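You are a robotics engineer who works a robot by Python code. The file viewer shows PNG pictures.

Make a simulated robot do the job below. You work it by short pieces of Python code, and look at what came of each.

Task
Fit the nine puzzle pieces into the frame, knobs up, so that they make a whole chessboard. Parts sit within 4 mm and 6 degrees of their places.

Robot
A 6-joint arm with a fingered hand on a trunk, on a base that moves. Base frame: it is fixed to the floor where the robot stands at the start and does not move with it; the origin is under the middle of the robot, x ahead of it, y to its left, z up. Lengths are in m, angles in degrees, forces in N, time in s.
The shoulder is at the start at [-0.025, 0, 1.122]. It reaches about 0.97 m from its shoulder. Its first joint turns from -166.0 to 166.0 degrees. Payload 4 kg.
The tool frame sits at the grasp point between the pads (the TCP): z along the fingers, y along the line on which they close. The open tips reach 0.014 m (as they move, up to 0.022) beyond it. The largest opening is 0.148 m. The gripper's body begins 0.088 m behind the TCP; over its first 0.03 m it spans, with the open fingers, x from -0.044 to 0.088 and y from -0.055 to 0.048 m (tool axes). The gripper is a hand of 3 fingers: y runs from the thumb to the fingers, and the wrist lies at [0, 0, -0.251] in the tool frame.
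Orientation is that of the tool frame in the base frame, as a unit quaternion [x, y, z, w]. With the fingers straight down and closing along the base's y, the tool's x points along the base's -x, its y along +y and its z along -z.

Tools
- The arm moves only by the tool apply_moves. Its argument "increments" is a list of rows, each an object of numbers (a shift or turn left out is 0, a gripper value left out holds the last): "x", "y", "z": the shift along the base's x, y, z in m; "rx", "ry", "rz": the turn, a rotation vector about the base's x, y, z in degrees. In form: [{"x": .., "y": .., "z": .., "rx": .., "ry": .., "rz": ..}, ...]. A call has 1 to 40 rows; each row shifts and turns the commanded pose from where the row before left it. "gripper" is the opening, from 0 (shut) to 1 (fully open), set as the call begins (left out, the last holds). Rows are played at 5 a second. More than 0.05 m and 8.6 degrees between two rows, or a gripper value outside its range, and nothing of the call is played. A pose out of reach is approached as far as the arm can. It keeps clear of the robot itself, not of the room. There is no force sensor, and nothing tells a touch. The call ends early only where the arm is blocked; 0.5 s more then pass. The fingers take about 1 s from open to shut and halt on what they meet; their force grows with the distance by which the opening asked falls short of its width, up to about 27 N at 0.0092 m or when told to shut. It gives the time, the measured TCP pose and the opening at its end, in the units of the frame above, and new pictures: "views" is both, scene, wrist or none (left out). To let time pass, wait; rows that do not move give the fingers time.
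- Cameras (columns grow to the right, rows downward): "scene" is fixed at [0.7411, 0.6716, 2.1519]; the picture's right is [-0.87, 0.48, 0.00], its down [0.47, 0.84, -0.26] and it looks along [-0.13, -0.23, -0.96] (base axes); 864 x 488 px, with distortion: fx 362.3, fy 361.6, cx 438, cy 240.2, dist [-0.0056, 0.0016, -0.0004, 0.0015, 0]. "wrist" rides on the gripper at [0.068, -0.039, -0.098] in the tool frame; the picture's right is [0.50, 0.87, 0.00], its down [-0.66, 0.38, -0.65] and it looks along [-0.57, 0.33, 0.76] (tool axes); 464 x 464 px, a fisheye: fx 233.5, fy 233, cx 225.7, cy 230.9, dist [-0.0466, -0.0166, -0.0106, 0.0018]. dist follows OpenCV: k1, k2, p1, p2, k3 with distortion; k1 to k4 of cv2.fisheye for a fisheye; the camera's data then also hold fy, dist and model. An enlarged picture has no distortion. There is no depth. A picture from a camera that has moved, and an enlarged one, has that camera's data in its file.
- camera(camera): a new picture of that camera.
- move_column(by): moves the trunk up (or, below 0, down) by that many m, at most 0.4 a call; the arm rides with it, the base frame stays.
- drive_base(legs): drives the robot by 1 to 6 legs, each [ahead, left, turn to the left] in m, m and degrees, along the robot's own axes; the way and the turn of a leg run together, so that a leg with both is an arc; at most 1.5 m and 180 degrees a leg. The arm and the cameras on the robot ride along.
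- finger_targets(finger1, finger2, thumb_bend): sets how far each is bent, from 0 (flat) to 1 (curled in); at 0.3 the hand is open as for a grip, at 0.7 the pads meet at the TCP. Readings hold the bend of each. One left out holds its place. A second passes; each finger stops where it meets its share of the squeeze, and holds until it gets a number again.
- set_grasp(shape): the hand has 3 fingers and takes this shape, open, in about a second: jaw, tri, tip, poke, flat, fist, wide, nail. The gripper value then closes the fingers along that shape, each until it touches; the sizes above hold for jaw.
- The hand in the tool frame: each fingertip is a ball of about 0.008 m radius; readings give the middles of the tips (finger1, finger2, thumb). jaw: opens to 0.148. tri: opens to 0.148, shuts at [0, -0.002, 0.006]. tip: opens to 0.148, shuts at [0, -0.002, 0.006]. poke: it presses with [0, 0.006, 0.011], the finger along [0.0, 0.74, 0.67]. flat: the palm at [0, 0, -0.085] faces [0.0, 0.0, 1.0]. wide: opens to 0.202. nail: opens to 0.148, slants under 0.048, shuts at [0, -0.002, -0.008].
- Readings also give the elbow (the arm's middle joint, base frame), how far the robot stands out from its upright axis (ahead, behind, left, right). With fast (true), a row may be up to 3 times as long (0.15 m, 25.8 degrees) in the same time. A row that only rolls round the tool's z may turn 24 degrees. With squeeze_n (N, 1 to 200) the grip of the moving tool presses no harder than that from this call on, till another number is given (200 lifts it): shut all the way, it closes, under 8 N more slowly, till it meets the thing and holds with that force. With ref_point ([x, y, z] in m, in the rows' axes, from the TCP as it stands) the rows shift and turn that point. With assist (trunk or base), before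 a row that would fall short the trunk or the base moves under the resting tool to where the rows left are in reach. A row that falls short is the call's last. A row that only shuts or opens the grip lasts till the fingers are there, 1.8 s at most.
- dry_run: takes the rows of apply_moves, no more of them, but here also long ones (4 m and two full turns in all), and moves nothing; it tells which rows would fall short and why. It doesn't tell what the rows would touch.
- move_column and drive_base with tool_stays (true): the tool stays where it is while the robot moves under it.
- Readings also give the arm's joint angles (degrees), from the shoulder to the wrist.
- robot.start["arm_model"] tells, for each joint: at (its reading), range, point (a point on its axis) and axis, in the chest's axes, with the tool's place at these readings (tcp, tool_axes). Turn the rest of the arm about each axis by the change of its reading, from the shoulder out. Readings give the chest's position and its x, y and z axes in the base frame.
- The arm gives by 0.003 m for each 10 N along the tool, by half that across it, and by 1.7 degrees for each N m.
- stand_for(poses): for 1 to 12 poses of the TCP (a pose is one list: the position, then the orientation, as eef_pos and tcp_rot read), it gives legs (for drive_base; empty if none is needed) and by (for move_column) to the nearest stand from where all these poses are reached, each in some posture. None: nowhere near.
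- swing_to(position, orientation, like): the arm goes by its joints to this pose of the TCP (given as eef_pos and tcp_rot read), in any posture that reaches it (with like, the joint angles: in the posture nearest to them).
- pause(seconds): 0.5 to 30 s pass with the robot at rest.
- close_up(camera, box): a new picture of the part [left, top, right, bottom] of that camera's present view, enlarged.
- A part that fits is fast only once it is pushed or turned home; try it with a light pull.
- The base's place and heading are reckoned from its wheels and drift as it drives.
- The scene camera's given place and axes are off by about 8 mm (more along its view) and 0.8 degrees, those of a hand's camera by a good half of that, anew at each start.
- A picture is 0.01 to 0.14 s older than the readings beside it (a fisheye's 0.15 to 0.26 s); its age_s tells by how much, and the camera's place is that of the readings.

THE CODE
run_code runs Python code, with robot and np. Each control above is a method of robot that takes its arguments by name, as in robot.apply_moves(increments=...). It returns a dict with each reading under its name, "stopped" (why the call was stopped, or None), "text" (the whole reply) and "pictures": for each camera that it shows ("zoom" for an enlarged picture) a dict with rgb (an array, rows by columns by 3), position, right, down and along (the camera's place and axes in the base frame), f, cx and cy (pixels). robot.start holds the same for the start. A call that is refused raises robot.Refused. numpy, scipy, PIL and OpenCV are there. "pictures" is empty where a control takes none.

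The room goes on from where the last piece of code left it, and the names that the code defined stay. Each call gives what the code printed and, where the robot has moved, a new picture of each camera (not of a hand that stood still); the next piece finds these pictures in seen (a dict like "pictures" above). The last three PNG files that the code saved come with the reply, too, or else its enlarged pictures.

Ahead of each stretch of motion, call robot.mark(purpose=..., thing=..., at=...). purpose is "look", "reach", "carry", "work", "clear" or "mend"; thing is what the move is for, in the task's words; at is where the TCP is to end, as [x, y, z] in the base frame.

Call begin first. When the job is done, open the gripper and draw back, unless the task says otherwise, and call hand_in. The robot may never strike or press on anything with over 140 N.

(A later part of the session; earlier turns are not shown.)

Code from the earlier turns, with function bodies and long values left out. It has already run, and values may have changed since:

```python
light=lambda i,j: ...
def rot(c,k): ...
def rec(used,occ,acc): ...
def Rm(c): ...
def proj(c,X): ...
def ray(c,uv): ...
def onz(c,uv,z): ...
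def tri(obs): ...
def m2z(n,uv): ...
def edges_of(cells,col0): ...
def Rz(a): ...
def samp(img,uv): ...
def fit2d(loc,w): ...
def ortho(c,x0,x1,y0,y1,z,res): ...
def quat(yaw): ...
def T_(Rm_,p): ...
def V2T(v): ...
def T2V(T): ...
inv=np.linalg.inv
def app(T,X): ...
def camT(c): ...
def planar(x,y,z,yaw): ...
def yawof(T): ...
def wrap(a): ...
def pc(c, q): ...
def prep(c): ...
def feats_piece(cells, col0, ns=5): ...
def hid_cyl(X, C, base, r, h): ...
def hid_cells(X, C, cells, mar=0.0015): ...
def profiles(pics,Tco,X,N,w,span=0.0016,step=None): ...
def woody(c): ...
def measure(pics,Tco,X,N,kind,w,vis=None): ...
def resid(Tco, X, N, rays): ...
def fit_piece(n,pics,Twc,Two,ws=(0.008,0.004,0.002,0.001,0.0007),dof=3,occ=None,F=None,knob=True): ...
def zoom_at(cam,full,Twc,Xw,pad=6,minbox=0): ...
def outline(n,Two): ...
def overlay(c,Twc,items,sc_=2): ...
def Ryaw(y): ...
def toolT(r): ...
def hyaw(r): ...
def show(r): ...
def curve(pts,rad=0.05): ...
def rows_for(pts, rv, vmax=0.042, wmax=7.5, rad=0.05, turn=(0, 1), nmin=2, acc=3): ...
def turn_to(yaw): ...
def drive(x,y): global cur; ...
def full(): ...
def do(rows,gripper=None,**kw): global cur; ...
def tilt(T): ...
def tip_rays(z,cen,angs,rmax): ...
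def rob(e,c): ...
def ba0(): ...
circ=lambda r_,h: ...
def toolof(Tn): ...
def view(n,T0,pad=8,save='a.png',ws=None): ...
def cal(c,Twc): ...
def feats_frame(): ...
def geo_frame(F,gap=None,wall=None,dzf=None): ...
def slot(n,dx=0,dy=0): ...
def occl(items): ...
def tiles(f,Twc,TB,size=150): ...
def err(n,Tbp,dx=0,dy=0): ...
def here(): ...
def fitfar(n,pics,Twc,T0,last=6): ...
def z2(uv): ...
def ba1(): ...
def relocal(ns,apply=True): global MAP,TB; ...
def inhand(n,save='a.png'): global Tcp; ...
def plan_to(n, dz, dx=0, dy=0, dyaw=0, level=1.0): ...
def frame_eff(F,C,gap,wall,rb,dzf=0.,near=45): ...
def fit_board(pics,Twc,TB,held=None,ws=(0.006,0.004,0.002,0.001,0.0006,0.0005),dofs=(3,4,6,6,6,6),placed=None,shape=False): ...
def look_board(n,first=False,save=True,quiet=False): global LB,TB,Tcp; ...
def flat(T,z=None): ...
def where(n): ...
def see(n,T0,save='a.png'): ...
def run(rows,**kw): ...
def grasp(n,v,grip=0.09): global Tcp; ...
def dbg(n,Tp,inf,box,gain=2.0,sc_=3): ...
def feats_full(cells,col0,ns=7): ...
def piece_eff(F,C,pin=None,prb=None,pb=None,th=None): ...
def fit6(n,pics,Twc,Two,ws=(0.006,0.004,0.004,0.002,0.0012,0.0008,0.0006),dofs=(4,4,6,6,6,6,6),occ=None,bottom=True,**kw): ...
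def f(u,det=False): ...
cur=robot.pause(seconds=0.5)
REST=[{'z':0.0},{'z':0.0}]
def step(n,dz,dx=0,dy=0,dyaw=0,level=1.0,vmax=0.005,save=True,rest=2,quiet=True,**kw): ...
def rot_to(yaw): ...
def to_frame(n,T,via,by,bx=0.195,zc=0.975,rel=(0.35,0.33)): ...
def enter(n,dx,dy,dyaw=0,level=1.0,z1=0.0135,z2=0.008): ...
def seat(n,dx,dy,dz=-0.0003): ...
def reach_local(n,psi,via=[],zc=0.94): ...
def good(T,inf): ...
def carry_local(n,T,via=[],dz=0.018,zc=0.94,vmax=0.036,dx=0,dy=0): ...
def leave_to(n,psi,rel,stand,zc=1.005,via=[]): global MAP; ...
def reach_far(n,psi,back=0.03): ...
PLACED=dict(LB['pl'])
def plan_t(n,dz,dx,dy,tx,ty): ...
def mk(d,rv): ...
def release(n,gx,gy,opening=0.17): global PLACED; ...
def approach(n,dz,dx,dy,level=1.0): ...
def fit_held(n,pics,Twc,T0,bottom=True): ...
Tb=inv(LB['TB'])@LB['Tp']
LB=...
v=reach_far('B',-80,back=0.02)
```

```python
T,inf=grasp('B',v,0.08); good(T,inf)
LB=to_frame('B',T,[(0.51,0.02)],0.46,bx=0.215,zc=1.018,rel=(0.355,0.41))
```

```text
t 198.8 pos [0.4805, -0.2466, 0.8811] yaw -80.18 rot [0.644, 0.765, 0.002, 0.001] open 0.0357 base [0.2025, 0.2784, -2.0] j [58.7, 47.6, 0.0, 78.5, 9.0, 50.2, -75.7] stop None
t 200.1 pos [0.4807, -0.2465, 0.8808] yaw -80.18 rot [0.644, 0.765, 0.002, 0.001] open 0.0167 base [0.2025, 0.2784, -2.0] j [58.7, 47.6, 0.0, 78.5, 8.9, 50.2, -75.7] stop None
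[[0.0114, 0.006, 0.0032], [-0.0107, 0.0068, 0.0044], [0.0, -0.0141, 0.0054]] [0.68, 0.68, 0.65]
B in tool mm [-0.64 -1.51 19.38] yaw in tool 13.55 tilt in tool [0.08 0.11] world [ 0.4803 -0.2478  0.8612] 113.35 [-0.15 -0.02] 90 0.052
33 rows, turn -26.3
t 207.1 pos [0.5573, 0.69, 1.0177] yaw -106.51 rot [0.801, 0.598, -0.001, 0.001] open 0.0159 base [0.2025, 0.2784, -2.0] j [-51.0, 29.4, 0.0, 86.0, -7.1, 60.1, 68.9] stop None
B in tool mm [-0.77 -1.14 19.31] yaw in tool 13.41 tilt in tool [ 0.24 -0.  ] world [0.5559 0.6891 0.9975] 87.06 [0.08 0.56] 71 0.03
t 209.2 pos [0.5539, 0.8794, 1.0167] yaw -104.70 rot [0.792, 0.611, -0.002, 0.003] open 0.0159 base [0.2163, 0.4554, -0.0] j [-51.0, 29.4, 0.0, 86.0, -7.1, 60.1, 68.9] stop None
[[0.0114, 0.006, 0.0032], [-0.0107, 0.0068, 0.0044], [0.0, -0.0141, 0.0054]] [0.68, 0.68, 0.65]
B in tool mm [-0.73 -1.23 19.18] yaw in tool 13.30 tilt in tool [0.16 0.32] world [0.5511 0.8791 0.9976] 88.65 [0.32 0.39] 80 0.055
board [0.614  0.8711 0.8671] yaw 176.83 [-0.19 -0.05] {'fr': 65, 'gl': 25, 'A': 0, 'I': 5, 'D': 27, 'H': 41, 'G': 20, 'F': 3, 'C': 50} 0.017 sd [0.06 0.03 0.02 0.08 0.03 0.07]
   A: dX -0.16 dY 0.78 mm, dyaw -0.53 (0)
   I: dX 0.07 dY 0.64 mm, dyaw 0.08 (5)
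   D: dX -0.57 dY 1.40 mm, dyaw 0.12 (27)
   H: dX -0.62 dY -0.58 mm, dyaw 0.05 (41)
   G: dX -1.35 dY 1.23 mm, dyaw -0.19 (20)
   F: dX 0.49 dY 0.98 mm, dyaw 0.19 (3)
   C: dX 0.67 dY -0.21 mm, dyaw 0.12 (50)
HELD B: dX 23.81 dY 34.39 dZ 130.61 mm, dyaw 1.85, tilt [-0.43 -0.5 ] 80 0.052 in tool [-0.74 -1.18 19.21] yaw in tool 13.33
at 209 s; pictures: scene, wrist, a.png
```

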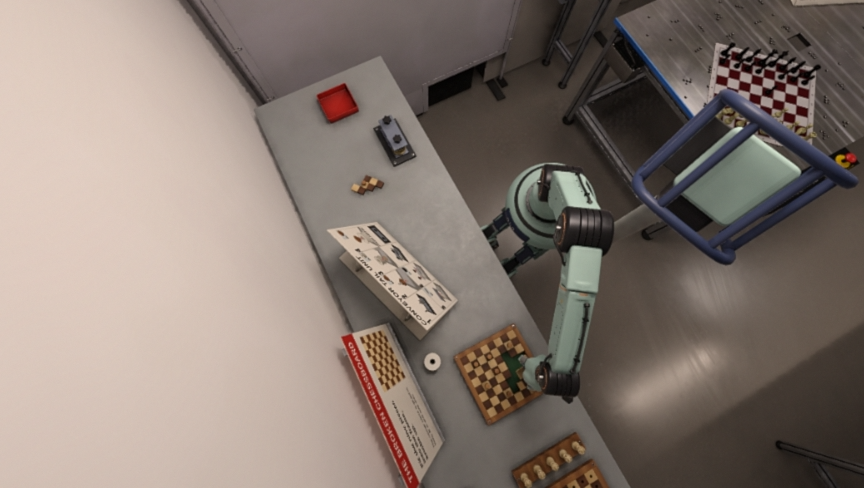

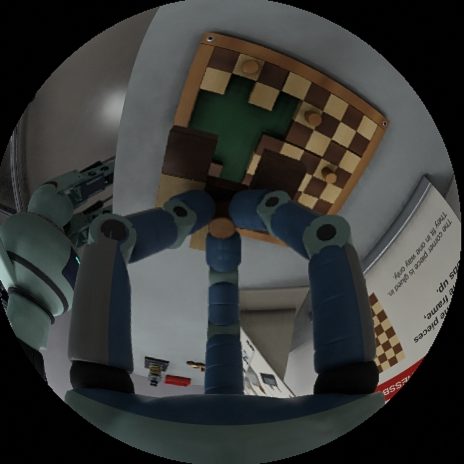

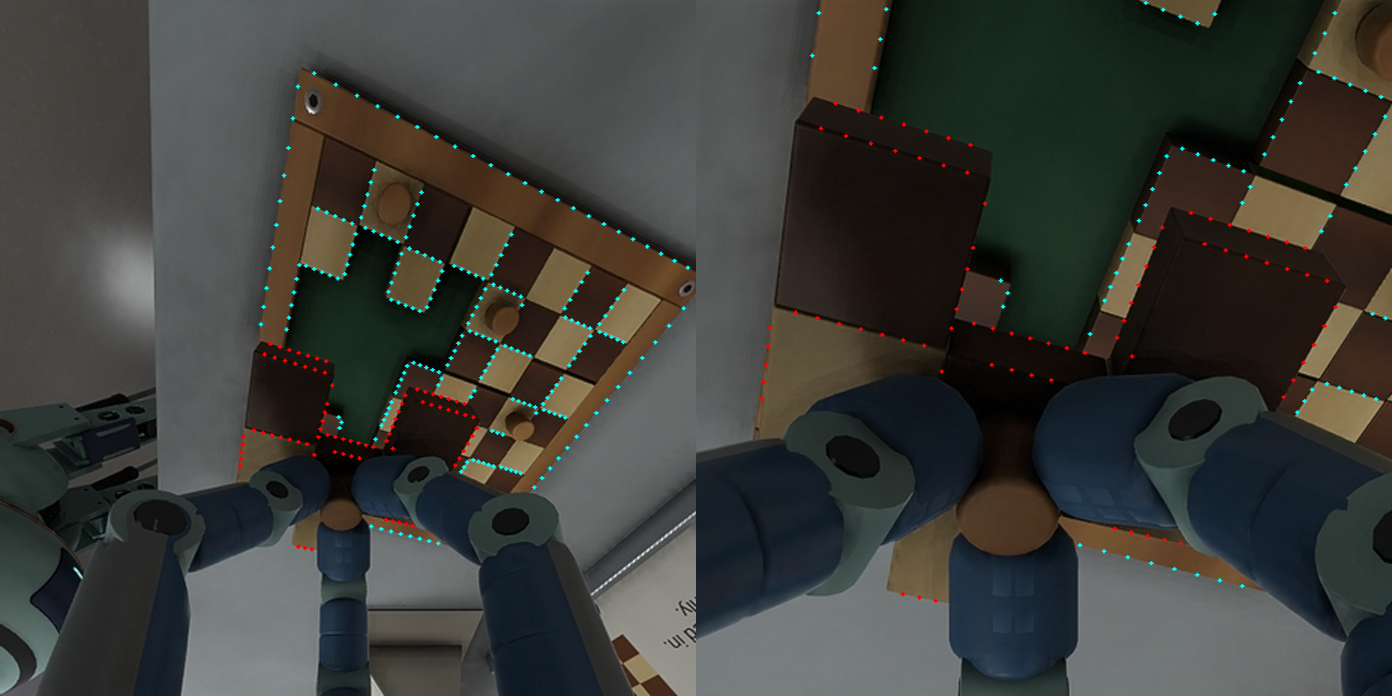

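```python
PLACED['C']=LB['pl']['C']
LB=approach('B',0.016,0.0006,0.0005,level=0)
```

```text
cmd mm [  25.44   32.62 -114.5 ] deg [ 0.   -0.   -1.85]
t 211.4 pos [0.5784, 0.9113, 0.902] yaw -106.67 rot [0.802, 0.597, -0.002, 0.001] open 0.0159 base [0.2135, 0.4554, 0.0] j [-49.8, 43.9, 0.0, 79.8, -7.6, 51.6, 70.8] stop None
board [0.6155 0.8692 0.8668] yaw 176.74 [-0.02 -0.05] {'fr': 96, 'gl': 25, 'A': 15, 'I': 14, 'D': 16, 'H': 15, 'G': 24, 'F': 47, 'C': 23} 0.024 sd [0.03 0.01 0.01 0.02 0.01 0.02]
   A: dX -0.31 dY 0.62 mm, dyaw -0.30 (15)
   I: dX -0.11 dY 0.79 mm, dyaw 0.17 (14)
   D: dX -0.48 dY 1.42 mm, dyaw 0.14 (16)
   H: dX -0.66 dY -0.53 mm, dyaw -0.03 (15)
   G: dX -1.29 dY 1.08 mm, dyaw -0.25 (24)
   F: dX 0.59 dY 0.76 mm, dyaw 0.04 (47)
   C: dX 0.64 dY -0.17 mm, dyaw 0.11 (23)
HELD B: dX 1.20 dY -0.64 dZ 15.81 mm, dyaw 0.18, tilt [-0.14 -0.43] 60 0.042 in tool [-0.72 -1.13 19.19] yaw in tool 13.48
at 211 s; pictures: scene, wrist, a.png
```

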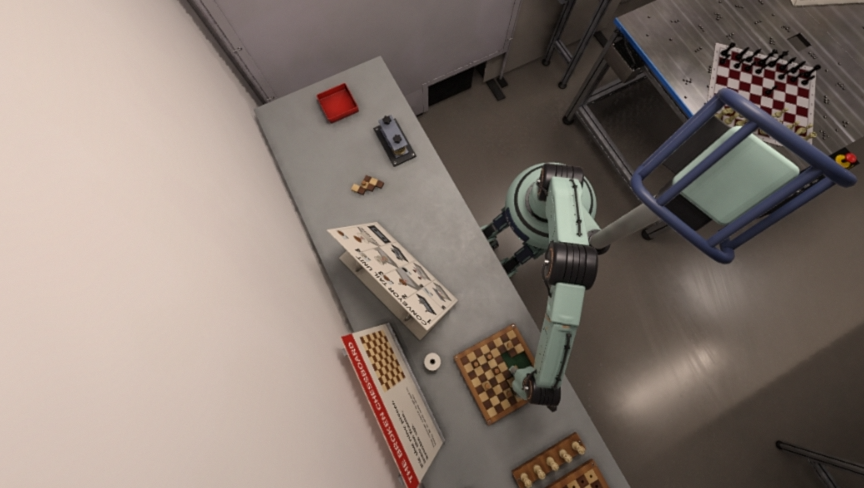

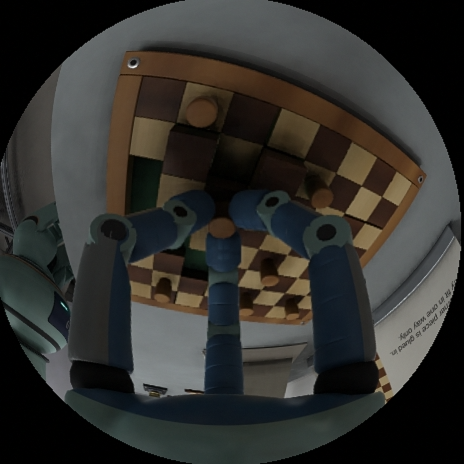

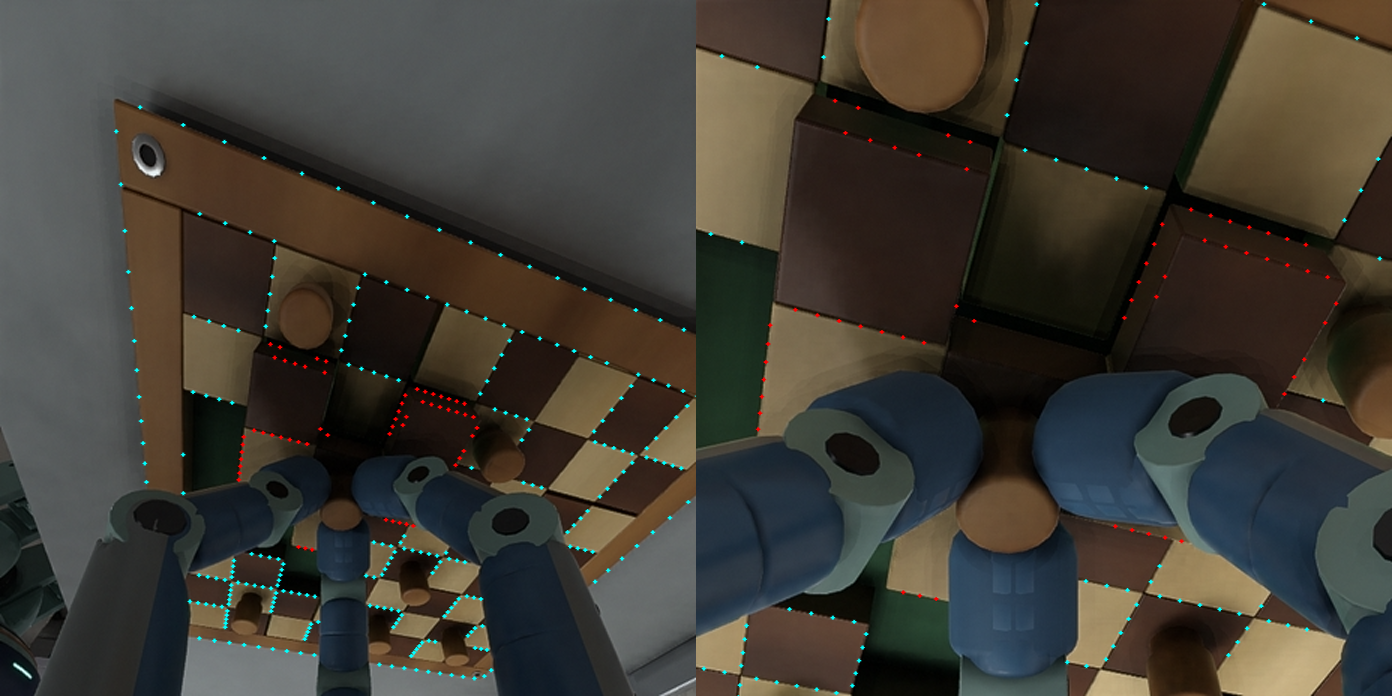

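```python
PLACED=dict(LB['pl'])
LB=step('B',0.0134,0.00055,0.0004,level=0,vmax=0.002)
```

```text
cmd mm [ 0.59 -1.08 -2.41] deg [ 0.   -0.   -0.18]
t 212.3 pos [0.5799, 0.9111, 0.8994] yaw -106.67 rot [0.802, 0.597, -0.002, 0.001] open 0.0159 base [0.2135, 0.4554, 0.0] j [-49.7, 44.1, 0.0, 79.8, -7.6, 51.4, 70.7] stop None
board [0.6157 0.8694 0.8664] yaw 176.71 [-0.11 -0.05] {'fr': 92, 'gl': 25, 'A': 15, 'I': 14, 'D': 16, 'H': 15, 'G': 25, 'F': 47, 'C': 24} 0.024 sd [0.04 0.01 0.01 0.02 0.01 0.02]
HELD B: dX 0.33 dY -0.10 dZ 13.70 mm, dyaw 0.04, tilt [-0.4  -0.41] 66 0.037 in tool [-0.7  -1.11 19.21] yaw in tool 13.34
at 212 s; pictures: scene, wrist, a.png
```

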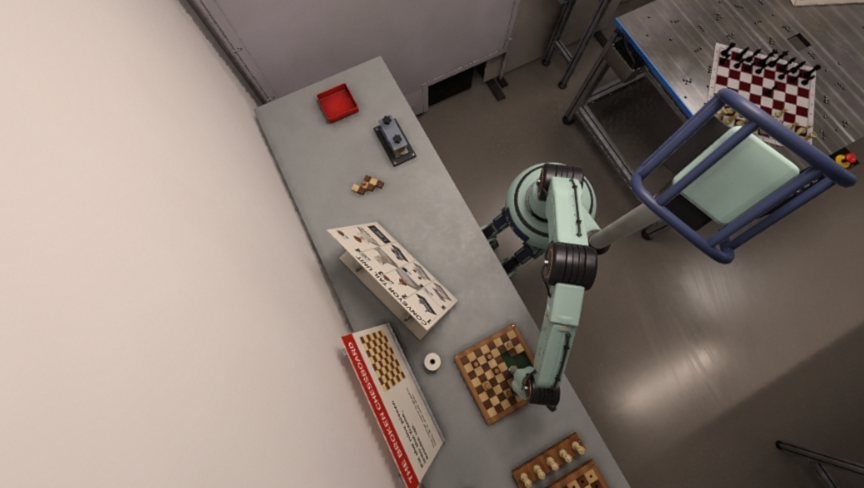

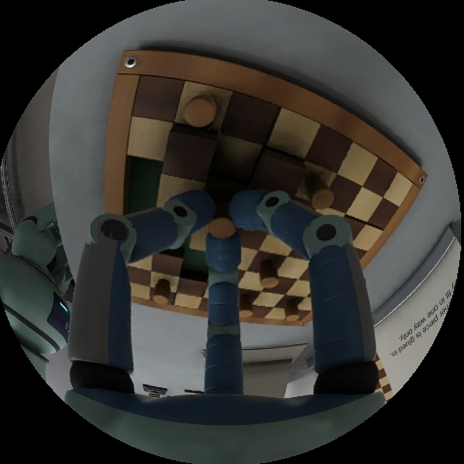

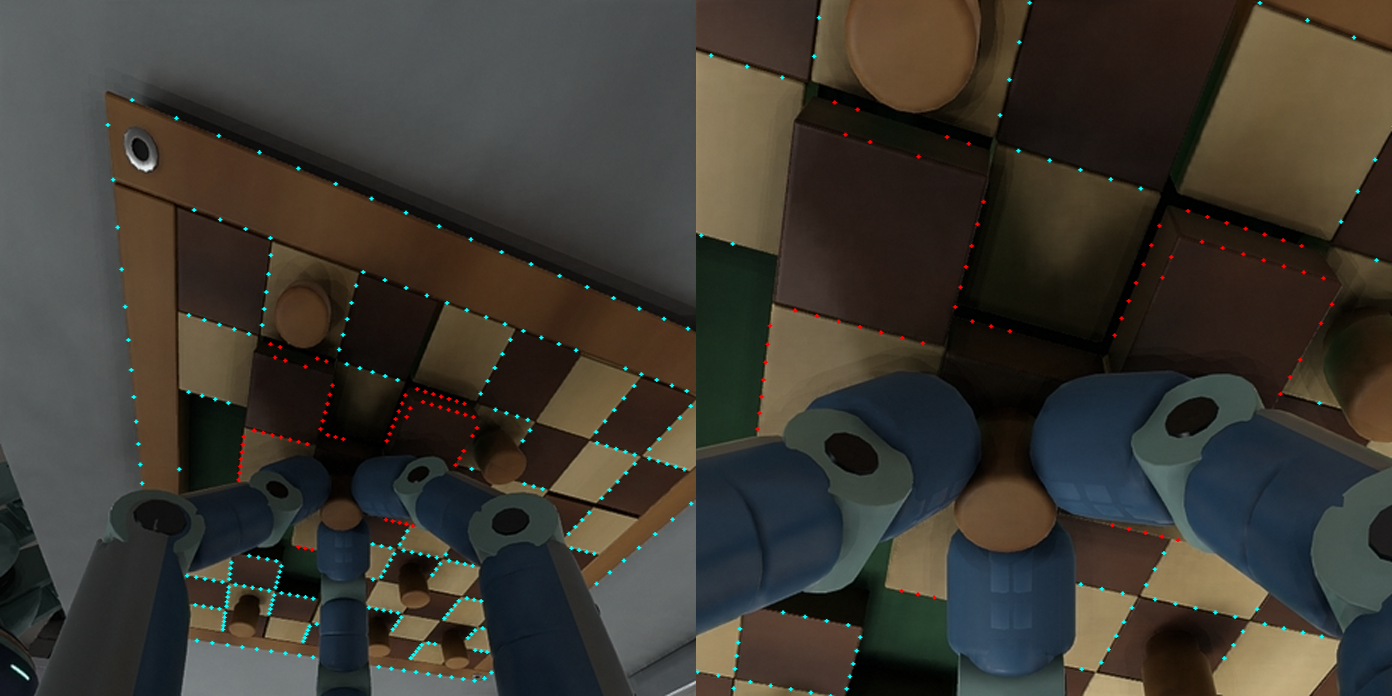

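```python
LB=enter('B',0.00048,0.0002,level=0,z1=0.0131,z2=0.0088)
```

```text
cmd mm [-0.17 -0.29 -0.6 ] deg [ 0.   -0.   -0.04]
t 213.8 pos [0.58, 0.9095, 0.8952] yaw -106.67 rot [0.802, 0.597, -0.002, 0.001] open 0.0159 base [0.2135, 0.4554, 0.0] j [-49.7, 44.4, 0.0, 80.1, -7.7, 50.8, 70.8] stop None
board [0.6152 0.8684 0.8655] yaw 176.62 [ 0.02 -0.07] {'fr': 91, 'gl': 25, 'A': 15, 'I': 14, 'D': 17, 'H': 21, 'G': 27, 'F': 48, 'C': 26} 0.022 sd [0.03 0.01 0.01 0.02 0.01 0.02]
   A: dX -0.27 dY 0.60 mm, dyaw -0.29 (15)
   I: dX -0.09 dY 0.84 mm, dyaw 0.17 (14)
   D: dX -0.56 dY 1.30 mm, dyaw 0.01 (17)
   H: dX -0.65 dY -0.54 mm, dyaw -0.07 (21)
   G: dX -1.27 dY 1.06 mm, dyaw -0.30 (27)
   F: dX 0.63 dY 0.73 mm, dyaw 0.03 (48)
   C: dX 0.66 dY -0.18 mm, dyaw 0.09 (26)
HELD B: dX 1.09 dY 1.21 dZ 8.95 mm, dyaw 0.08, tilt [ 0.04 -0.45] 42 0.038 in tool [-1.04 -1.12 19.51] yaw in tool 13.38
at 214 s; pictures: scene, wrist, a.png
```

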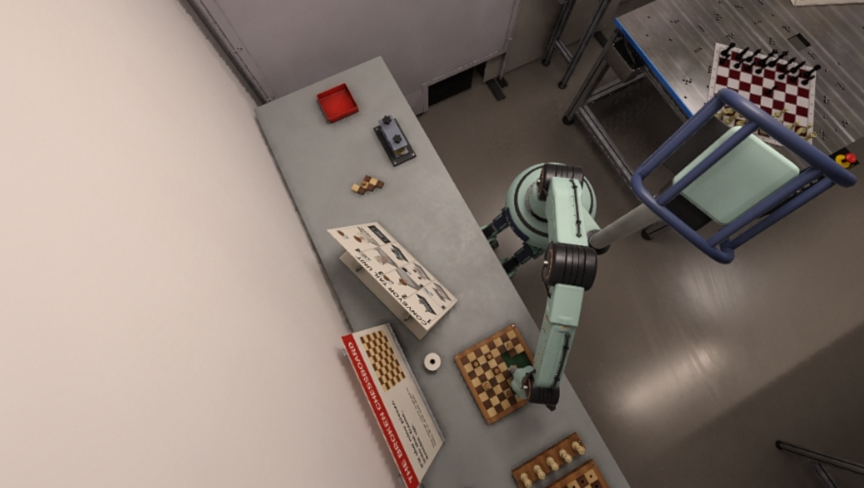

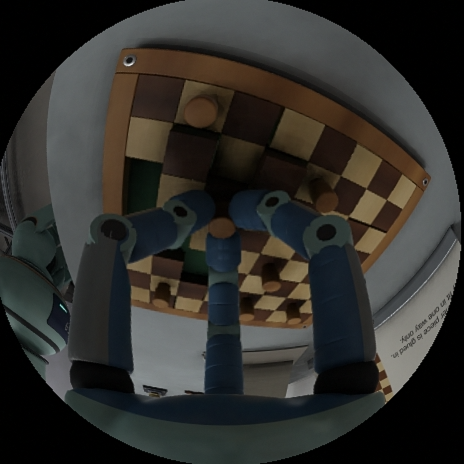

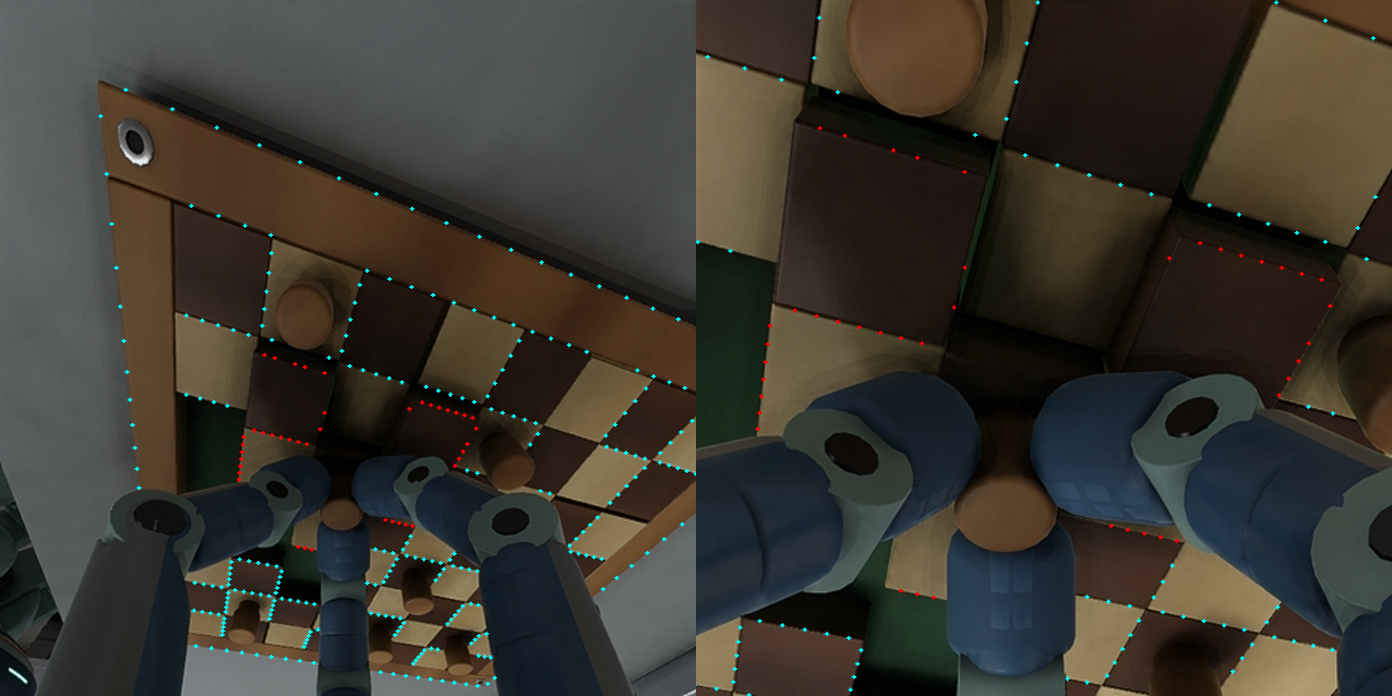

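```python
LB=seat('B',-0.0014,-0.0015)
```

```text
cmd mm [ 2.64  2.56 -9.25] deg [ 0.    0.   -0.08]
t 215.6 pos [0.583, 0.9112, 0.8862] yaw -106.67 rot [0.802, 0.597, -0.002, 0.001] open 0.0158 base [0.2135, 0.4554, 0.0] j [-49.5, 45.8, 0.0, 79.1, -7.7, 50.4, 70.6] stop None
board [0.6151 0.8696 0.8664] yaw 176.74 [-0.07 -0.01] {'fr': 93, 'gl': 25, 'A': 14, 'I': 15, 'D': 16, 'H': 11, 'G': 32, 'F': 48, 'C': 24} 0.023 sd [0.04 0.01 0.01 0.02 0.01 0.02]
   A: dX -0.28 dY 0.63 mm, dyaw -0.28 (14)
   I: dX -0.09 dY 0.80 mm, dyaw 0.19 (15)
   D: dX -0.40 dY 1.42 mm, dyaw 0.20 (16)
   H: dX -0.80 dY -0.49 mm, dyaw -0.05 (11)
   G: dX -1.30 dY 1.12 mm, dyaw -0.26 (32)
   F: dX 0.60 dY 0.70 mm, dyaw 0.05 (48)
   C: dX -0.76 dY -0.44 mm, dyaw 0.07 (24)
HELD B: dX -1.60 dY -1.56 dZ 0.58 mm, dyaw -0.06, tilt [-0.28  0.49] 47 0.047 in tool [-0.46 -1.23 18.6 ] yaw in tool 13.24
at 216 s; pictures: scene, wrist, a.png
```

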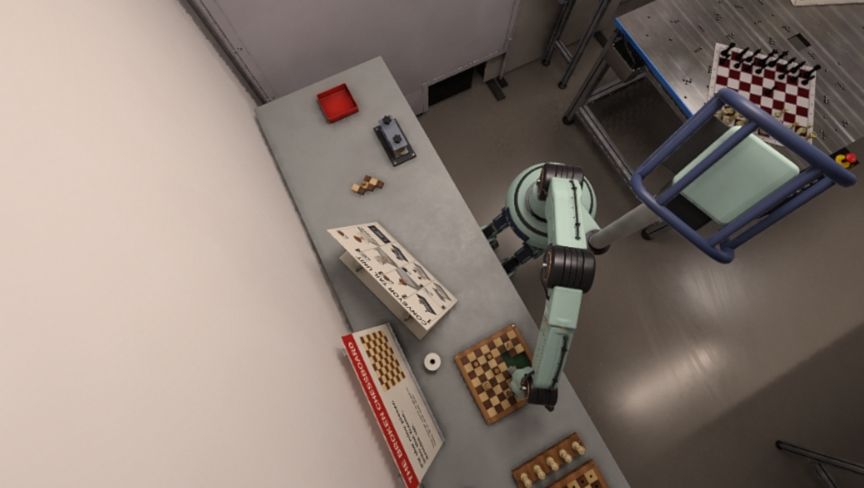

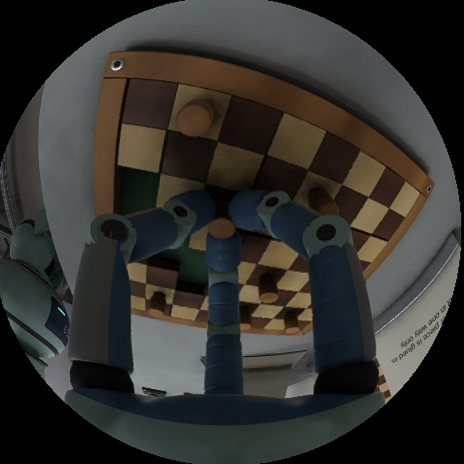

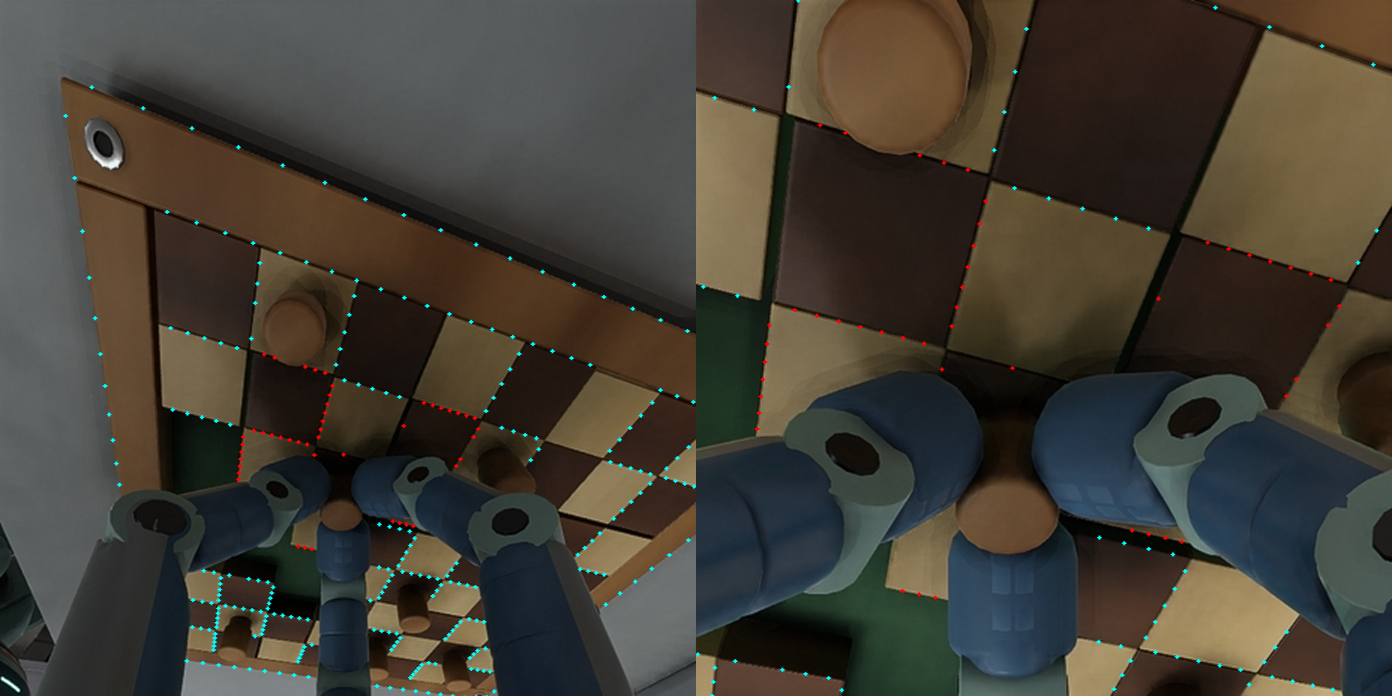

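```python
PLACED=dict(LB['pl'])
release('B',-0.0013,-0.0011,0.17)
v=reach_local('E',-30,[(0.535,0.62),(0.57,0.16)],zc=0.95)
```

```text
t 216.9 pos [0.5821, 0.9119, 0.8853] yaw -106.67 rot [0.802, 0.597, -0.002, 0.001] open 0.026 base [0.2135, 0.4554, 0.0] j [-49.5, 45.9, 0.0, 79.0, -7.7, 50.3, 70.7] stop None
board [0.6147 0.869  0.868 ] yaw 176.65 [0.03 0.03] {'fr': 93, 'gl': 25, 'A': 14, 'I': 18, 'D': 13, 'H': 12, 'G': 31, 'F': 53, 'C': 24, 'B': 14} 0.024 sd [0.04 0.01 0.01 0.02 0.01 0.02]
   A: dX -0.27 dY 0.60 mm, dyaw -0.29 (14)
   I: dX -0.04 dY 0.84 mm, dyaw 0.18 (18)
   D: dX -0.45 dY 1.46 mm, dyaw 0.11 (13)
   H: dX -0.80 dY -0.49 mm, dyaw -0.05 (12)
   G: dX -1.26 dY 1.08 mm, dyaw -0.31 (31)
   F: dX 0.63 dY 0.71 mm, dyaw 0.04 (53)
   C: dX -0.75 dY -0.44 mm, dyaw 0.06 (24)
   B: dX -1.45 dY -1.05 mm, dyaw -0.03 (14)
flat fit of B 14 0.045
t 222.8 pos [0.6901, 0.0273, 0.9114] yaw -30.49 rot [0.263, 0.965, 0.001, -0.001] open 0.0354 base [0.2135, 0.4554, 0.0] j [41.0, 52.2, 0.0, 59.3, 5.9, 62.9, -103.2] stop None
E [0.6939 0.0264 0.8601] yaw 125.23 tilt [0.09 0.22] 144 0.047 in tool mm [-4.87  1.63 51.23] off map [ 5.  -0.4  0. ]
at 223 s; pictures: scene, wrist, a.png
```

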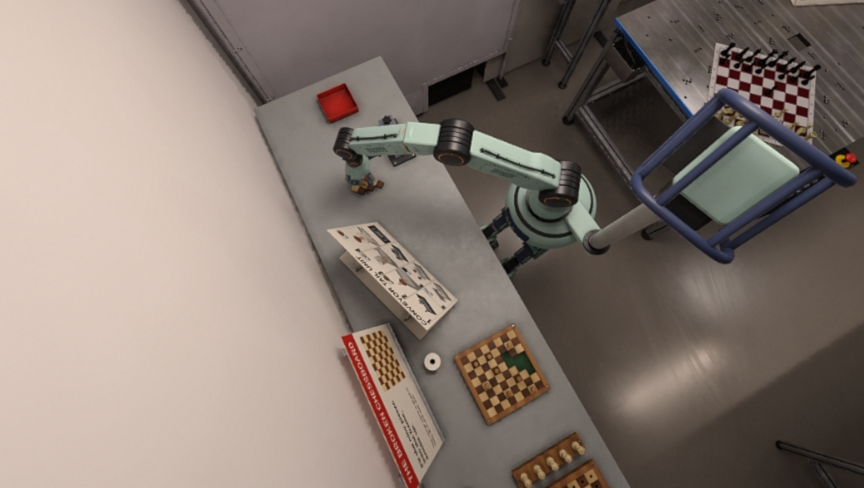

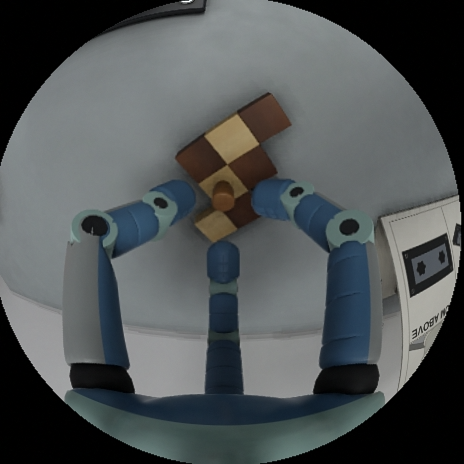

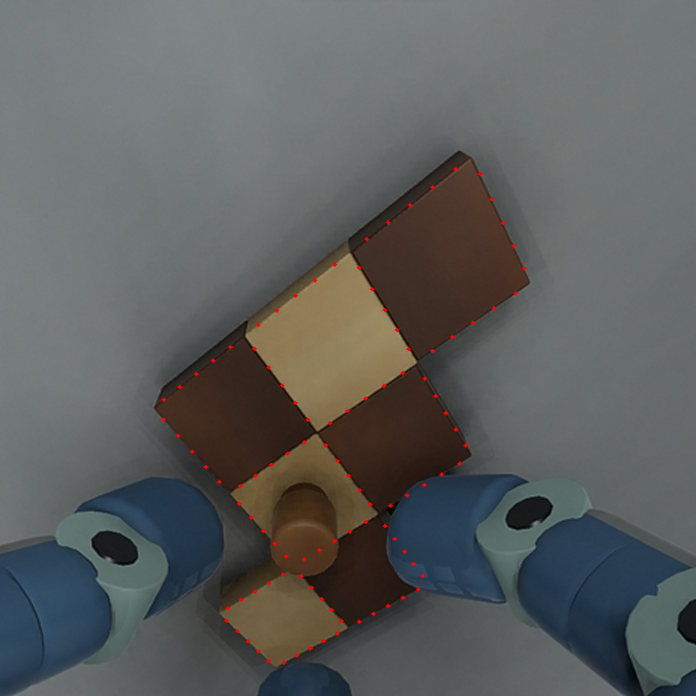

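```python
T,inf=grasp('E',v,0.08); good(T,inf)
LB=carry_local('E',T,[(0.565,0.17),(0.53,0.62)],dx=-0.0006,dy=0.0001,zc=0.95,vmax=0.04)
```

```text
t 223.9 pos [0.6937, 0.0281, 0.8803] yaw -30.49 rot [0.263, 0.965, 0.001, -0.001] open 0.0354 base [0.2135, 0.4554, 0.0] j [40.5, 55.4, 0.0, 58.5, 5.9, 60.5, -102.9] stop None
t 225.1 pos [0.6939, 0.0266, 0.8804] yaw -30.49 rot [0.263, 0.965, 0.001, -0.001] open 0.0148 base [0.2135, 0.4554, 0.0] j [40.5, 55.3, 0.0, 58.5, 5.9, 60.5, -102.9] stop None
[[0.0115, 0.0066, 0.0048], [-0.0118, 0.0064, 0.0053], [-0.0003, -0.0126, 0.005]] [0.68, 0.68, 0.66]
E in tool mm [-0.8  -0.35 18.85] yaw in tool -22.11 tilt in tool [-0.01  0.33] world [0.6939 0.0268 0.8606] 127.53 [0.21 0.2 ] 105 0.038
29 rows, turn -40.9
t 231.5 pos [0.5502, 0.861, 0.9038] yaw -71.04 rot [0.581, 0.814, 0.0, 0.0] open 0.015 base [0.2135, 0.4554, 0.0] j [-48.7, 36.2, 0.0, 94.7, -8.4, 44.2, 35.3] stop None
[[0.0115, 0.0066, 0.0048], [-0.0112, 0.0072, 0.0041], [-0.0003, -0.0126, 0.005]] [0.68, 0.68, 0.66]
E in tool mm [-1.53  0.15 18.79] yaw in tool -19.00 tilt in tool [ 2.37 -0.93] world [0.5508 0.8599 0.8848] 89.99 [-1.61  1.91] 93 0.072
board [0.616  0.8698 0.8662] yaw 176.76 [ 0.04 -0.18] {'fr': 88, 'gl': 25, 'A': 20, 'I': 20, 'D': 10, 'H': 21, 'G': 14, 'F': 7, 'C': 17, 'B': 21} 0.025 sd [0.03 0.04 0.02 0.03 0.03 0.02]
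   A: dX -0.67 dY 0.45 mm, dyaw -0.31 (20)
   I: dX -0.50 dY 0.69 mm, dyaw 0.31 (20)
   D: dX -0.44 dY 1.29 mm, dyaw 0.41 (10)
   H: dX -0.94 dY -0.69 mm, dyaw 0.15 (21)
   G: dX -1.59 dY 0.86 mm, dyaw -0.25 (14)
   F: dX 0.63 dY 0.54 mm, dyaw 0.02 (7)
   C: dX -1.04 dY -0.72 mm, dyaw 0.04 (17)
   B: dX -1.80 dY -1.50 mm, dyaw 0.02 (21)
HELD E: dX -0.49 dY 0.49 dZ 18.68 mm, dyaw 3.24, tilt [ 1.79 -1.88] 93 0.071 in tool [-1.52  0.16 18.75] yaw in tool -18.99
at 231 s; pictures: scene, wrist, a.png
```

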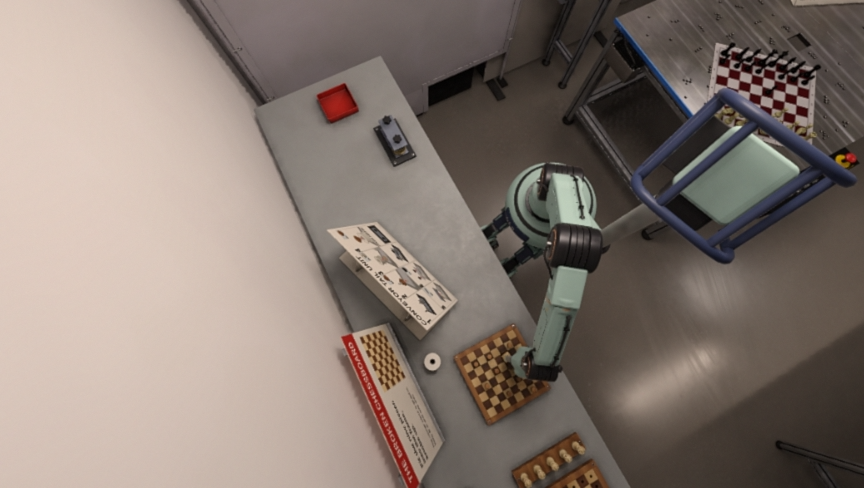

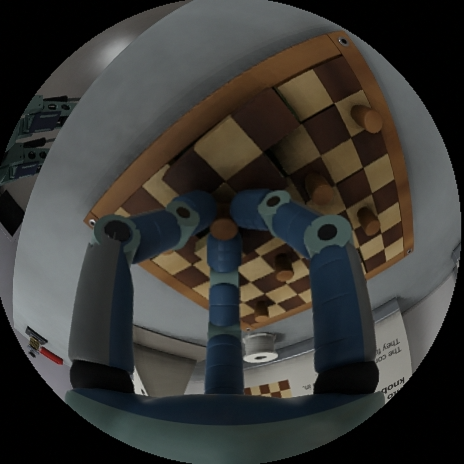

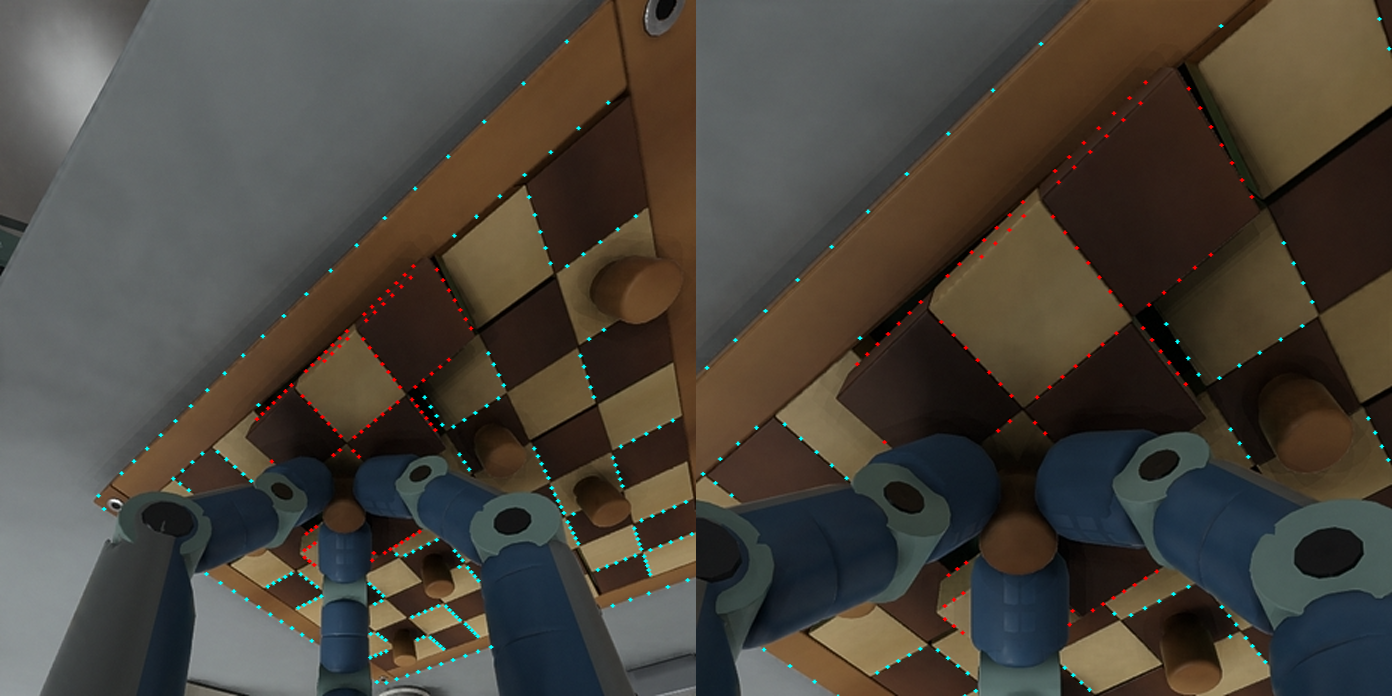

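```python
LB=step('E',0.0146,-0.0007,0.0,level=0.7,vmax=0.002)
```

```text
cmd mm [ 0.67  0.04 -4.04] deg [ 1.42  1.14 -3.26]
t 232.7 pos [0.5511, 0.8608, 0.9012] yaw -74.32 rot [0.604, 0.797, 0.006, -0.015] open 0.015 base [0.2135, 0.4554, 0.0] j [-47.7, 36.3, 0.0, 95.3, -5.7, 42.7, 35.8] stop None
board [0.6151 0.8684 0.8671] yaw 176.70 [-0.09 -0.13] {'fr': 99, 'gl': 25, 'A': 18, 'I': 20, 'D': 12, 'H': 22, 'G': 10, 'F': 4, 'C': 17, 'B': 15} 0.025 sd [0.03 0.04 0.02 0.03 0.03 0.02]
HELD E: dX -1.28 dY -0.52 dZ 14.89 mm, dyaw -3.74, tilt [-0.1   2.33] 95 0.048 in tool [-1.4   0.19 18.7 ] yaw in tool -22.65
at 233 s; pictures: scene, wrist, a.png
```

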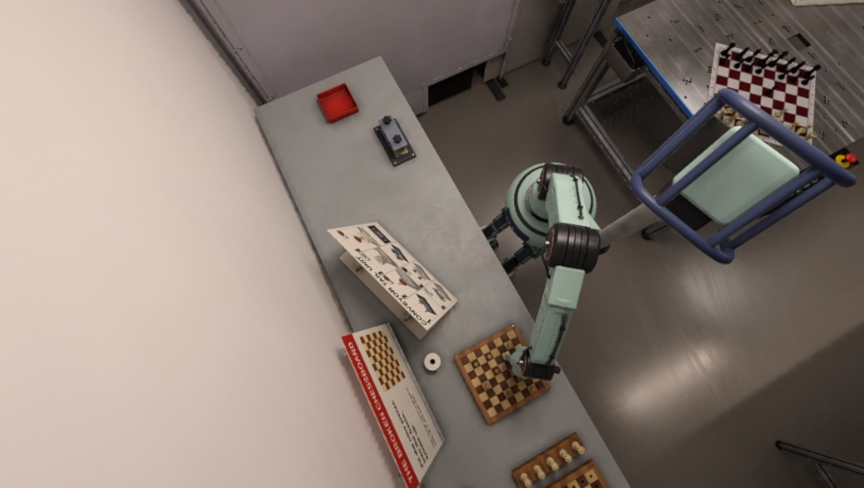

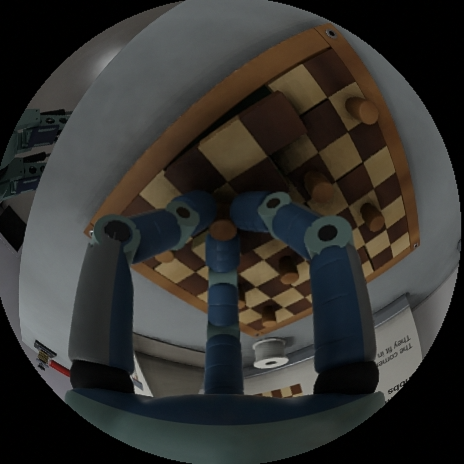

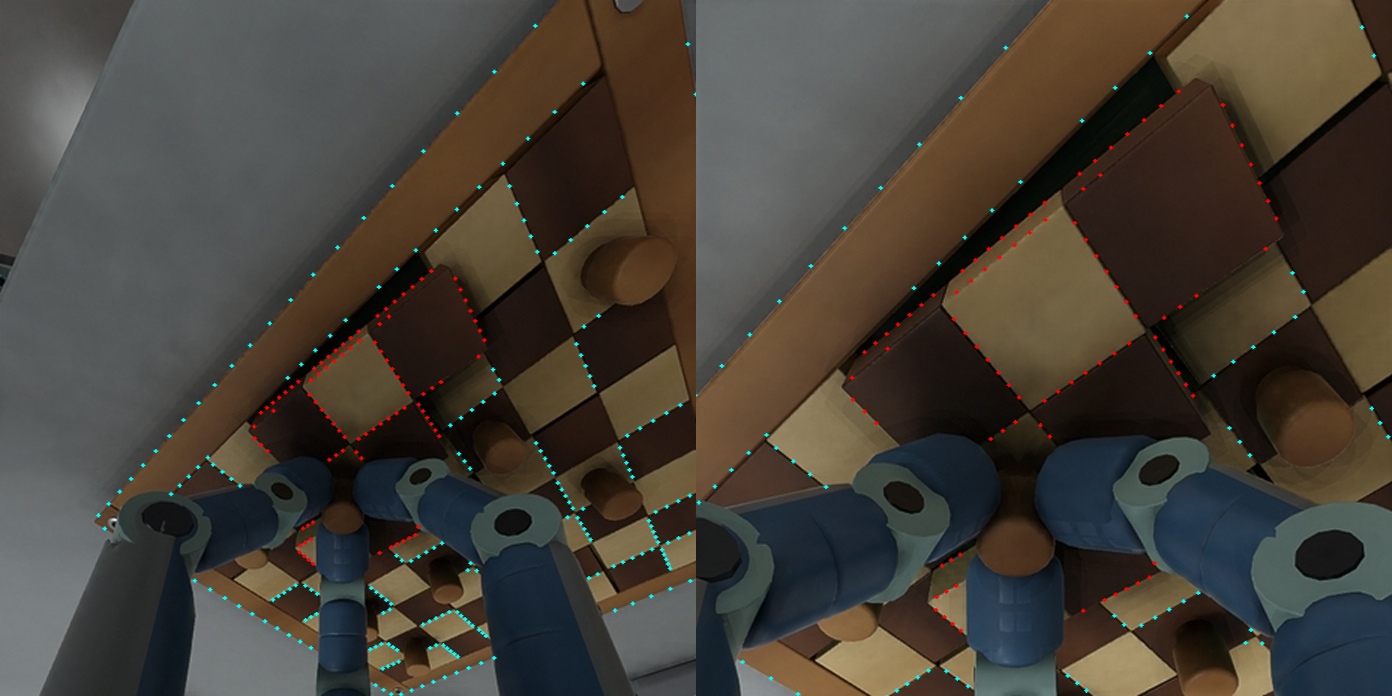

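```python
print(cur['fingertips'],cur['bend'])
d,rv=plan_to('E',0.0147,-0.0007,0.0003,0,0); print(d*1000,rv)
do([mk(d*a,rv*a) for a in (0.15,0.35,0.35,0.15)]+REST); print(cur['fingertips'],cur['bend'])
LB=look_board('E',quiet=True)
```

```text
[[0.0101, 0.0072, 0.0042], [-0.0118, 0.0061, 0.0051], [-0.0003, -0.0126, 0.005]] [0.68, 0.68, 0.66]
[-0.6715 -0.8093 -0.195 ] [-0.     -0.      3.7288]
t 234.0 pos [0.551, 0.859, 0.9008] yaw -70.54 rot [0.577, 0.816, 0.007, -0.016] open 0.0156 base [0.2135, 0.4554, 0.0] j [-47.6, 36.1, 0.0, 95.6, -5.7, 42.6, 31.8] stop None
[[0.0115, 0.0067, 0.0041], [-0.0115, 0.0076, 0.0043], [-0.0003, -0.0126, 0.005]] [0.68, 0.68, 0.66]
board [0.6153 0.8688 0.8675] yaw 176.68 [ 0.04 -0.12] {'fr': 88, 'gl': 25, 'A': 20, 'I': 19, 'D': 10, 'H': 21, 'G': 17, 'F': 6, 'C': 17, 'B': 22} 0.023 sd [0.03 0.04 0.02 0.03 0.03 0.02]
HELD E: dX -0.89 dY 1.79 dZ 14.69 mm, dyaw 1.87, tilt [1.09 1.49] 96 0.046 in tool [-1.59  0.37 18.69] yaw in tool -20.94
at 234 s; pictures: scene, wrist, a.png
```

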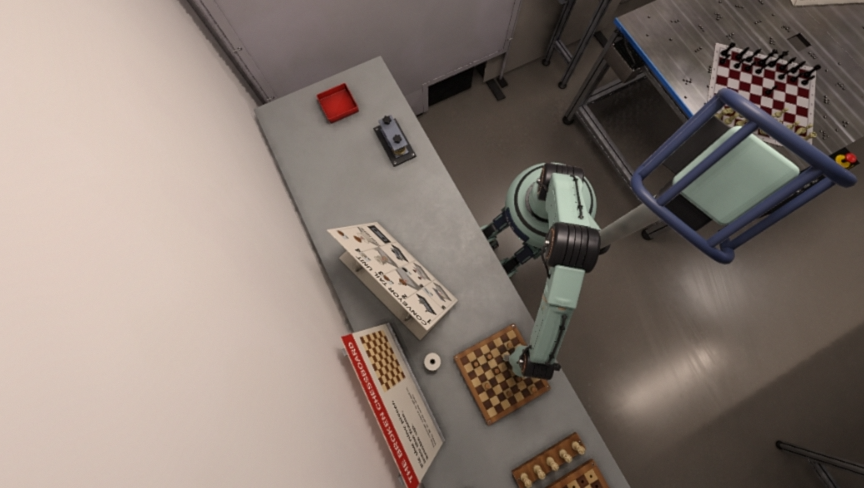

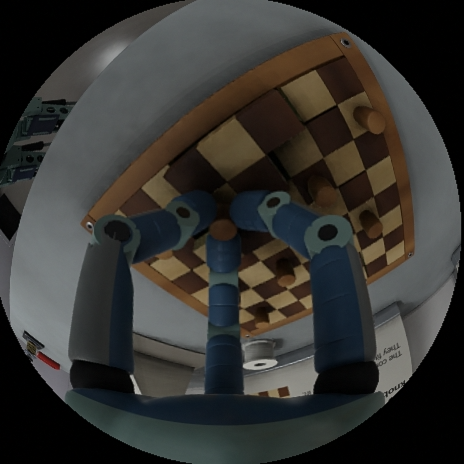

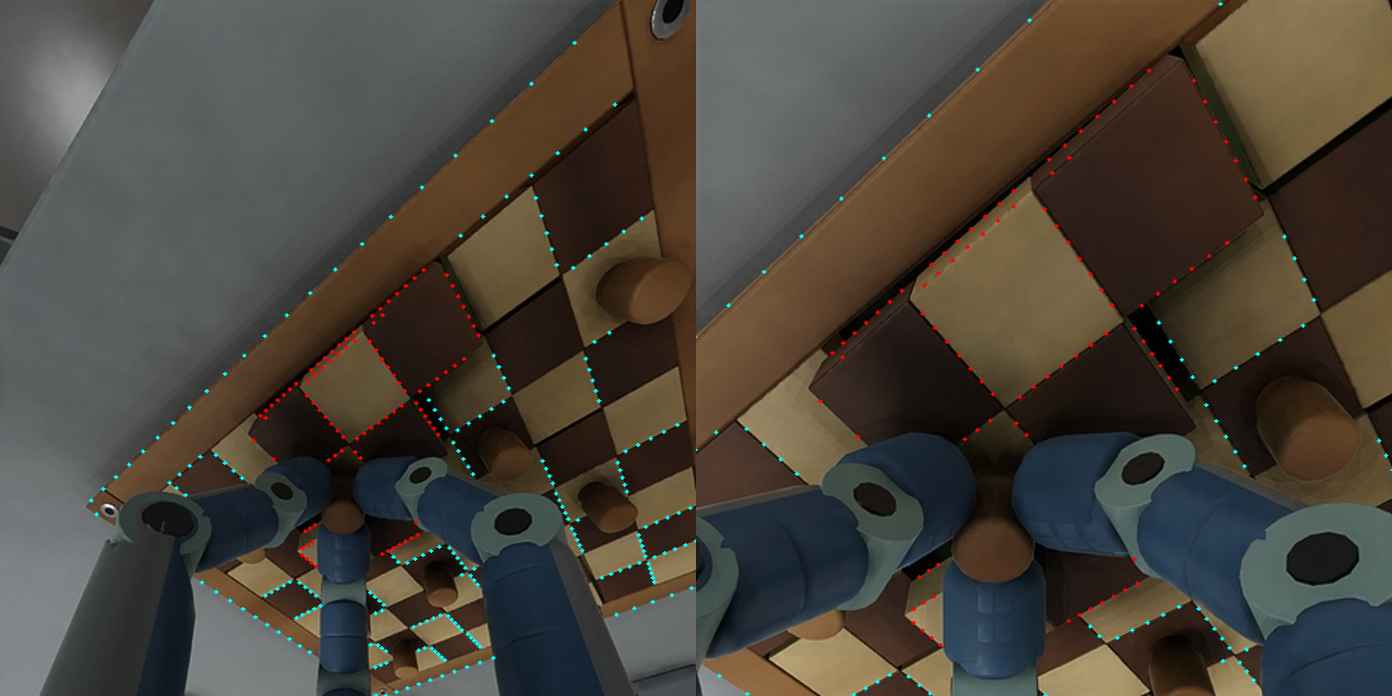

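```python
d,rv=plan_to('E',0.0138,-0.0006,0.0003,0,0); print(d*1000,rv)
do([mk(d*0.5,rv*0.5)]*2+[{'z':-0.0008}]*4+REST); print(cur['fingertips'],cur['bend'])
LB=look_board('E',bottom=False)
```

```text
[-0.1738  1.5278 -0.8861] [-0.      0.     -1.8497]
t 235.7 pos [0.5504, 0.8597, 0.8959] yaw -72.19 rot [0.589, 0.808, 0.007, -0.017] open 0.0156 base [0.2135, 0.4554, 0.0] j [-47.7, 36.6, 0.0, 95.5, -5.8, 42.3, 33.9] stop None
[[0.0109, 0.0055, 0.0039], [-0.0115, 0.0071, 0.0039], [-0.0003, -0.0126, 0.005]] [0.68, 0.68, 0.66]
board [0.6146 0.8696 0.8662] yaw 176.86 [-0.02 -0.15] {'fr': 88, 'gl': 25, 'A': 19, 'I': 21, 'D': 11, 'H': 22, 'G': 18, 'F': 6, 'C': 17, 'B': 18} 0.021 sd [0.03 0.04 0.02 0.03 0.02 0.02]
   A: dX -0.72 dY 0.47 mm, dyaw -0.32 (19)
   I: dX -0.53 dY 0.73 mm, dyaw 0.33 (21)
   D: dX -0.60 dY 1.28 mm, dyaw 0.27 (11)
   H: dX -0.96 dY -0.69 mm, dyaw 0.17 (22)
   G: dX -1.59 dY 0.88 mm, dyaw -0.28 (18)
   F: dX 0.29 dY 0.65 mm, dyaw -0.16 (6)
   C: dX -1.05 dY -0.72 mm, dyaw 0.02 (17)
   B: dX -1.82 dY -1.50 mm, dyaw 0.02 (18)
HELD E: dX -0.39 dY -0.33 dZ 11.19 mm, dyaw 1.84, tilt [1.28 2.24] 65 0.046 in tool [-1.04  0.43 18.44] yaw in tool -19.05
at 236 s; pictures: scene, wrist, a.png
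```

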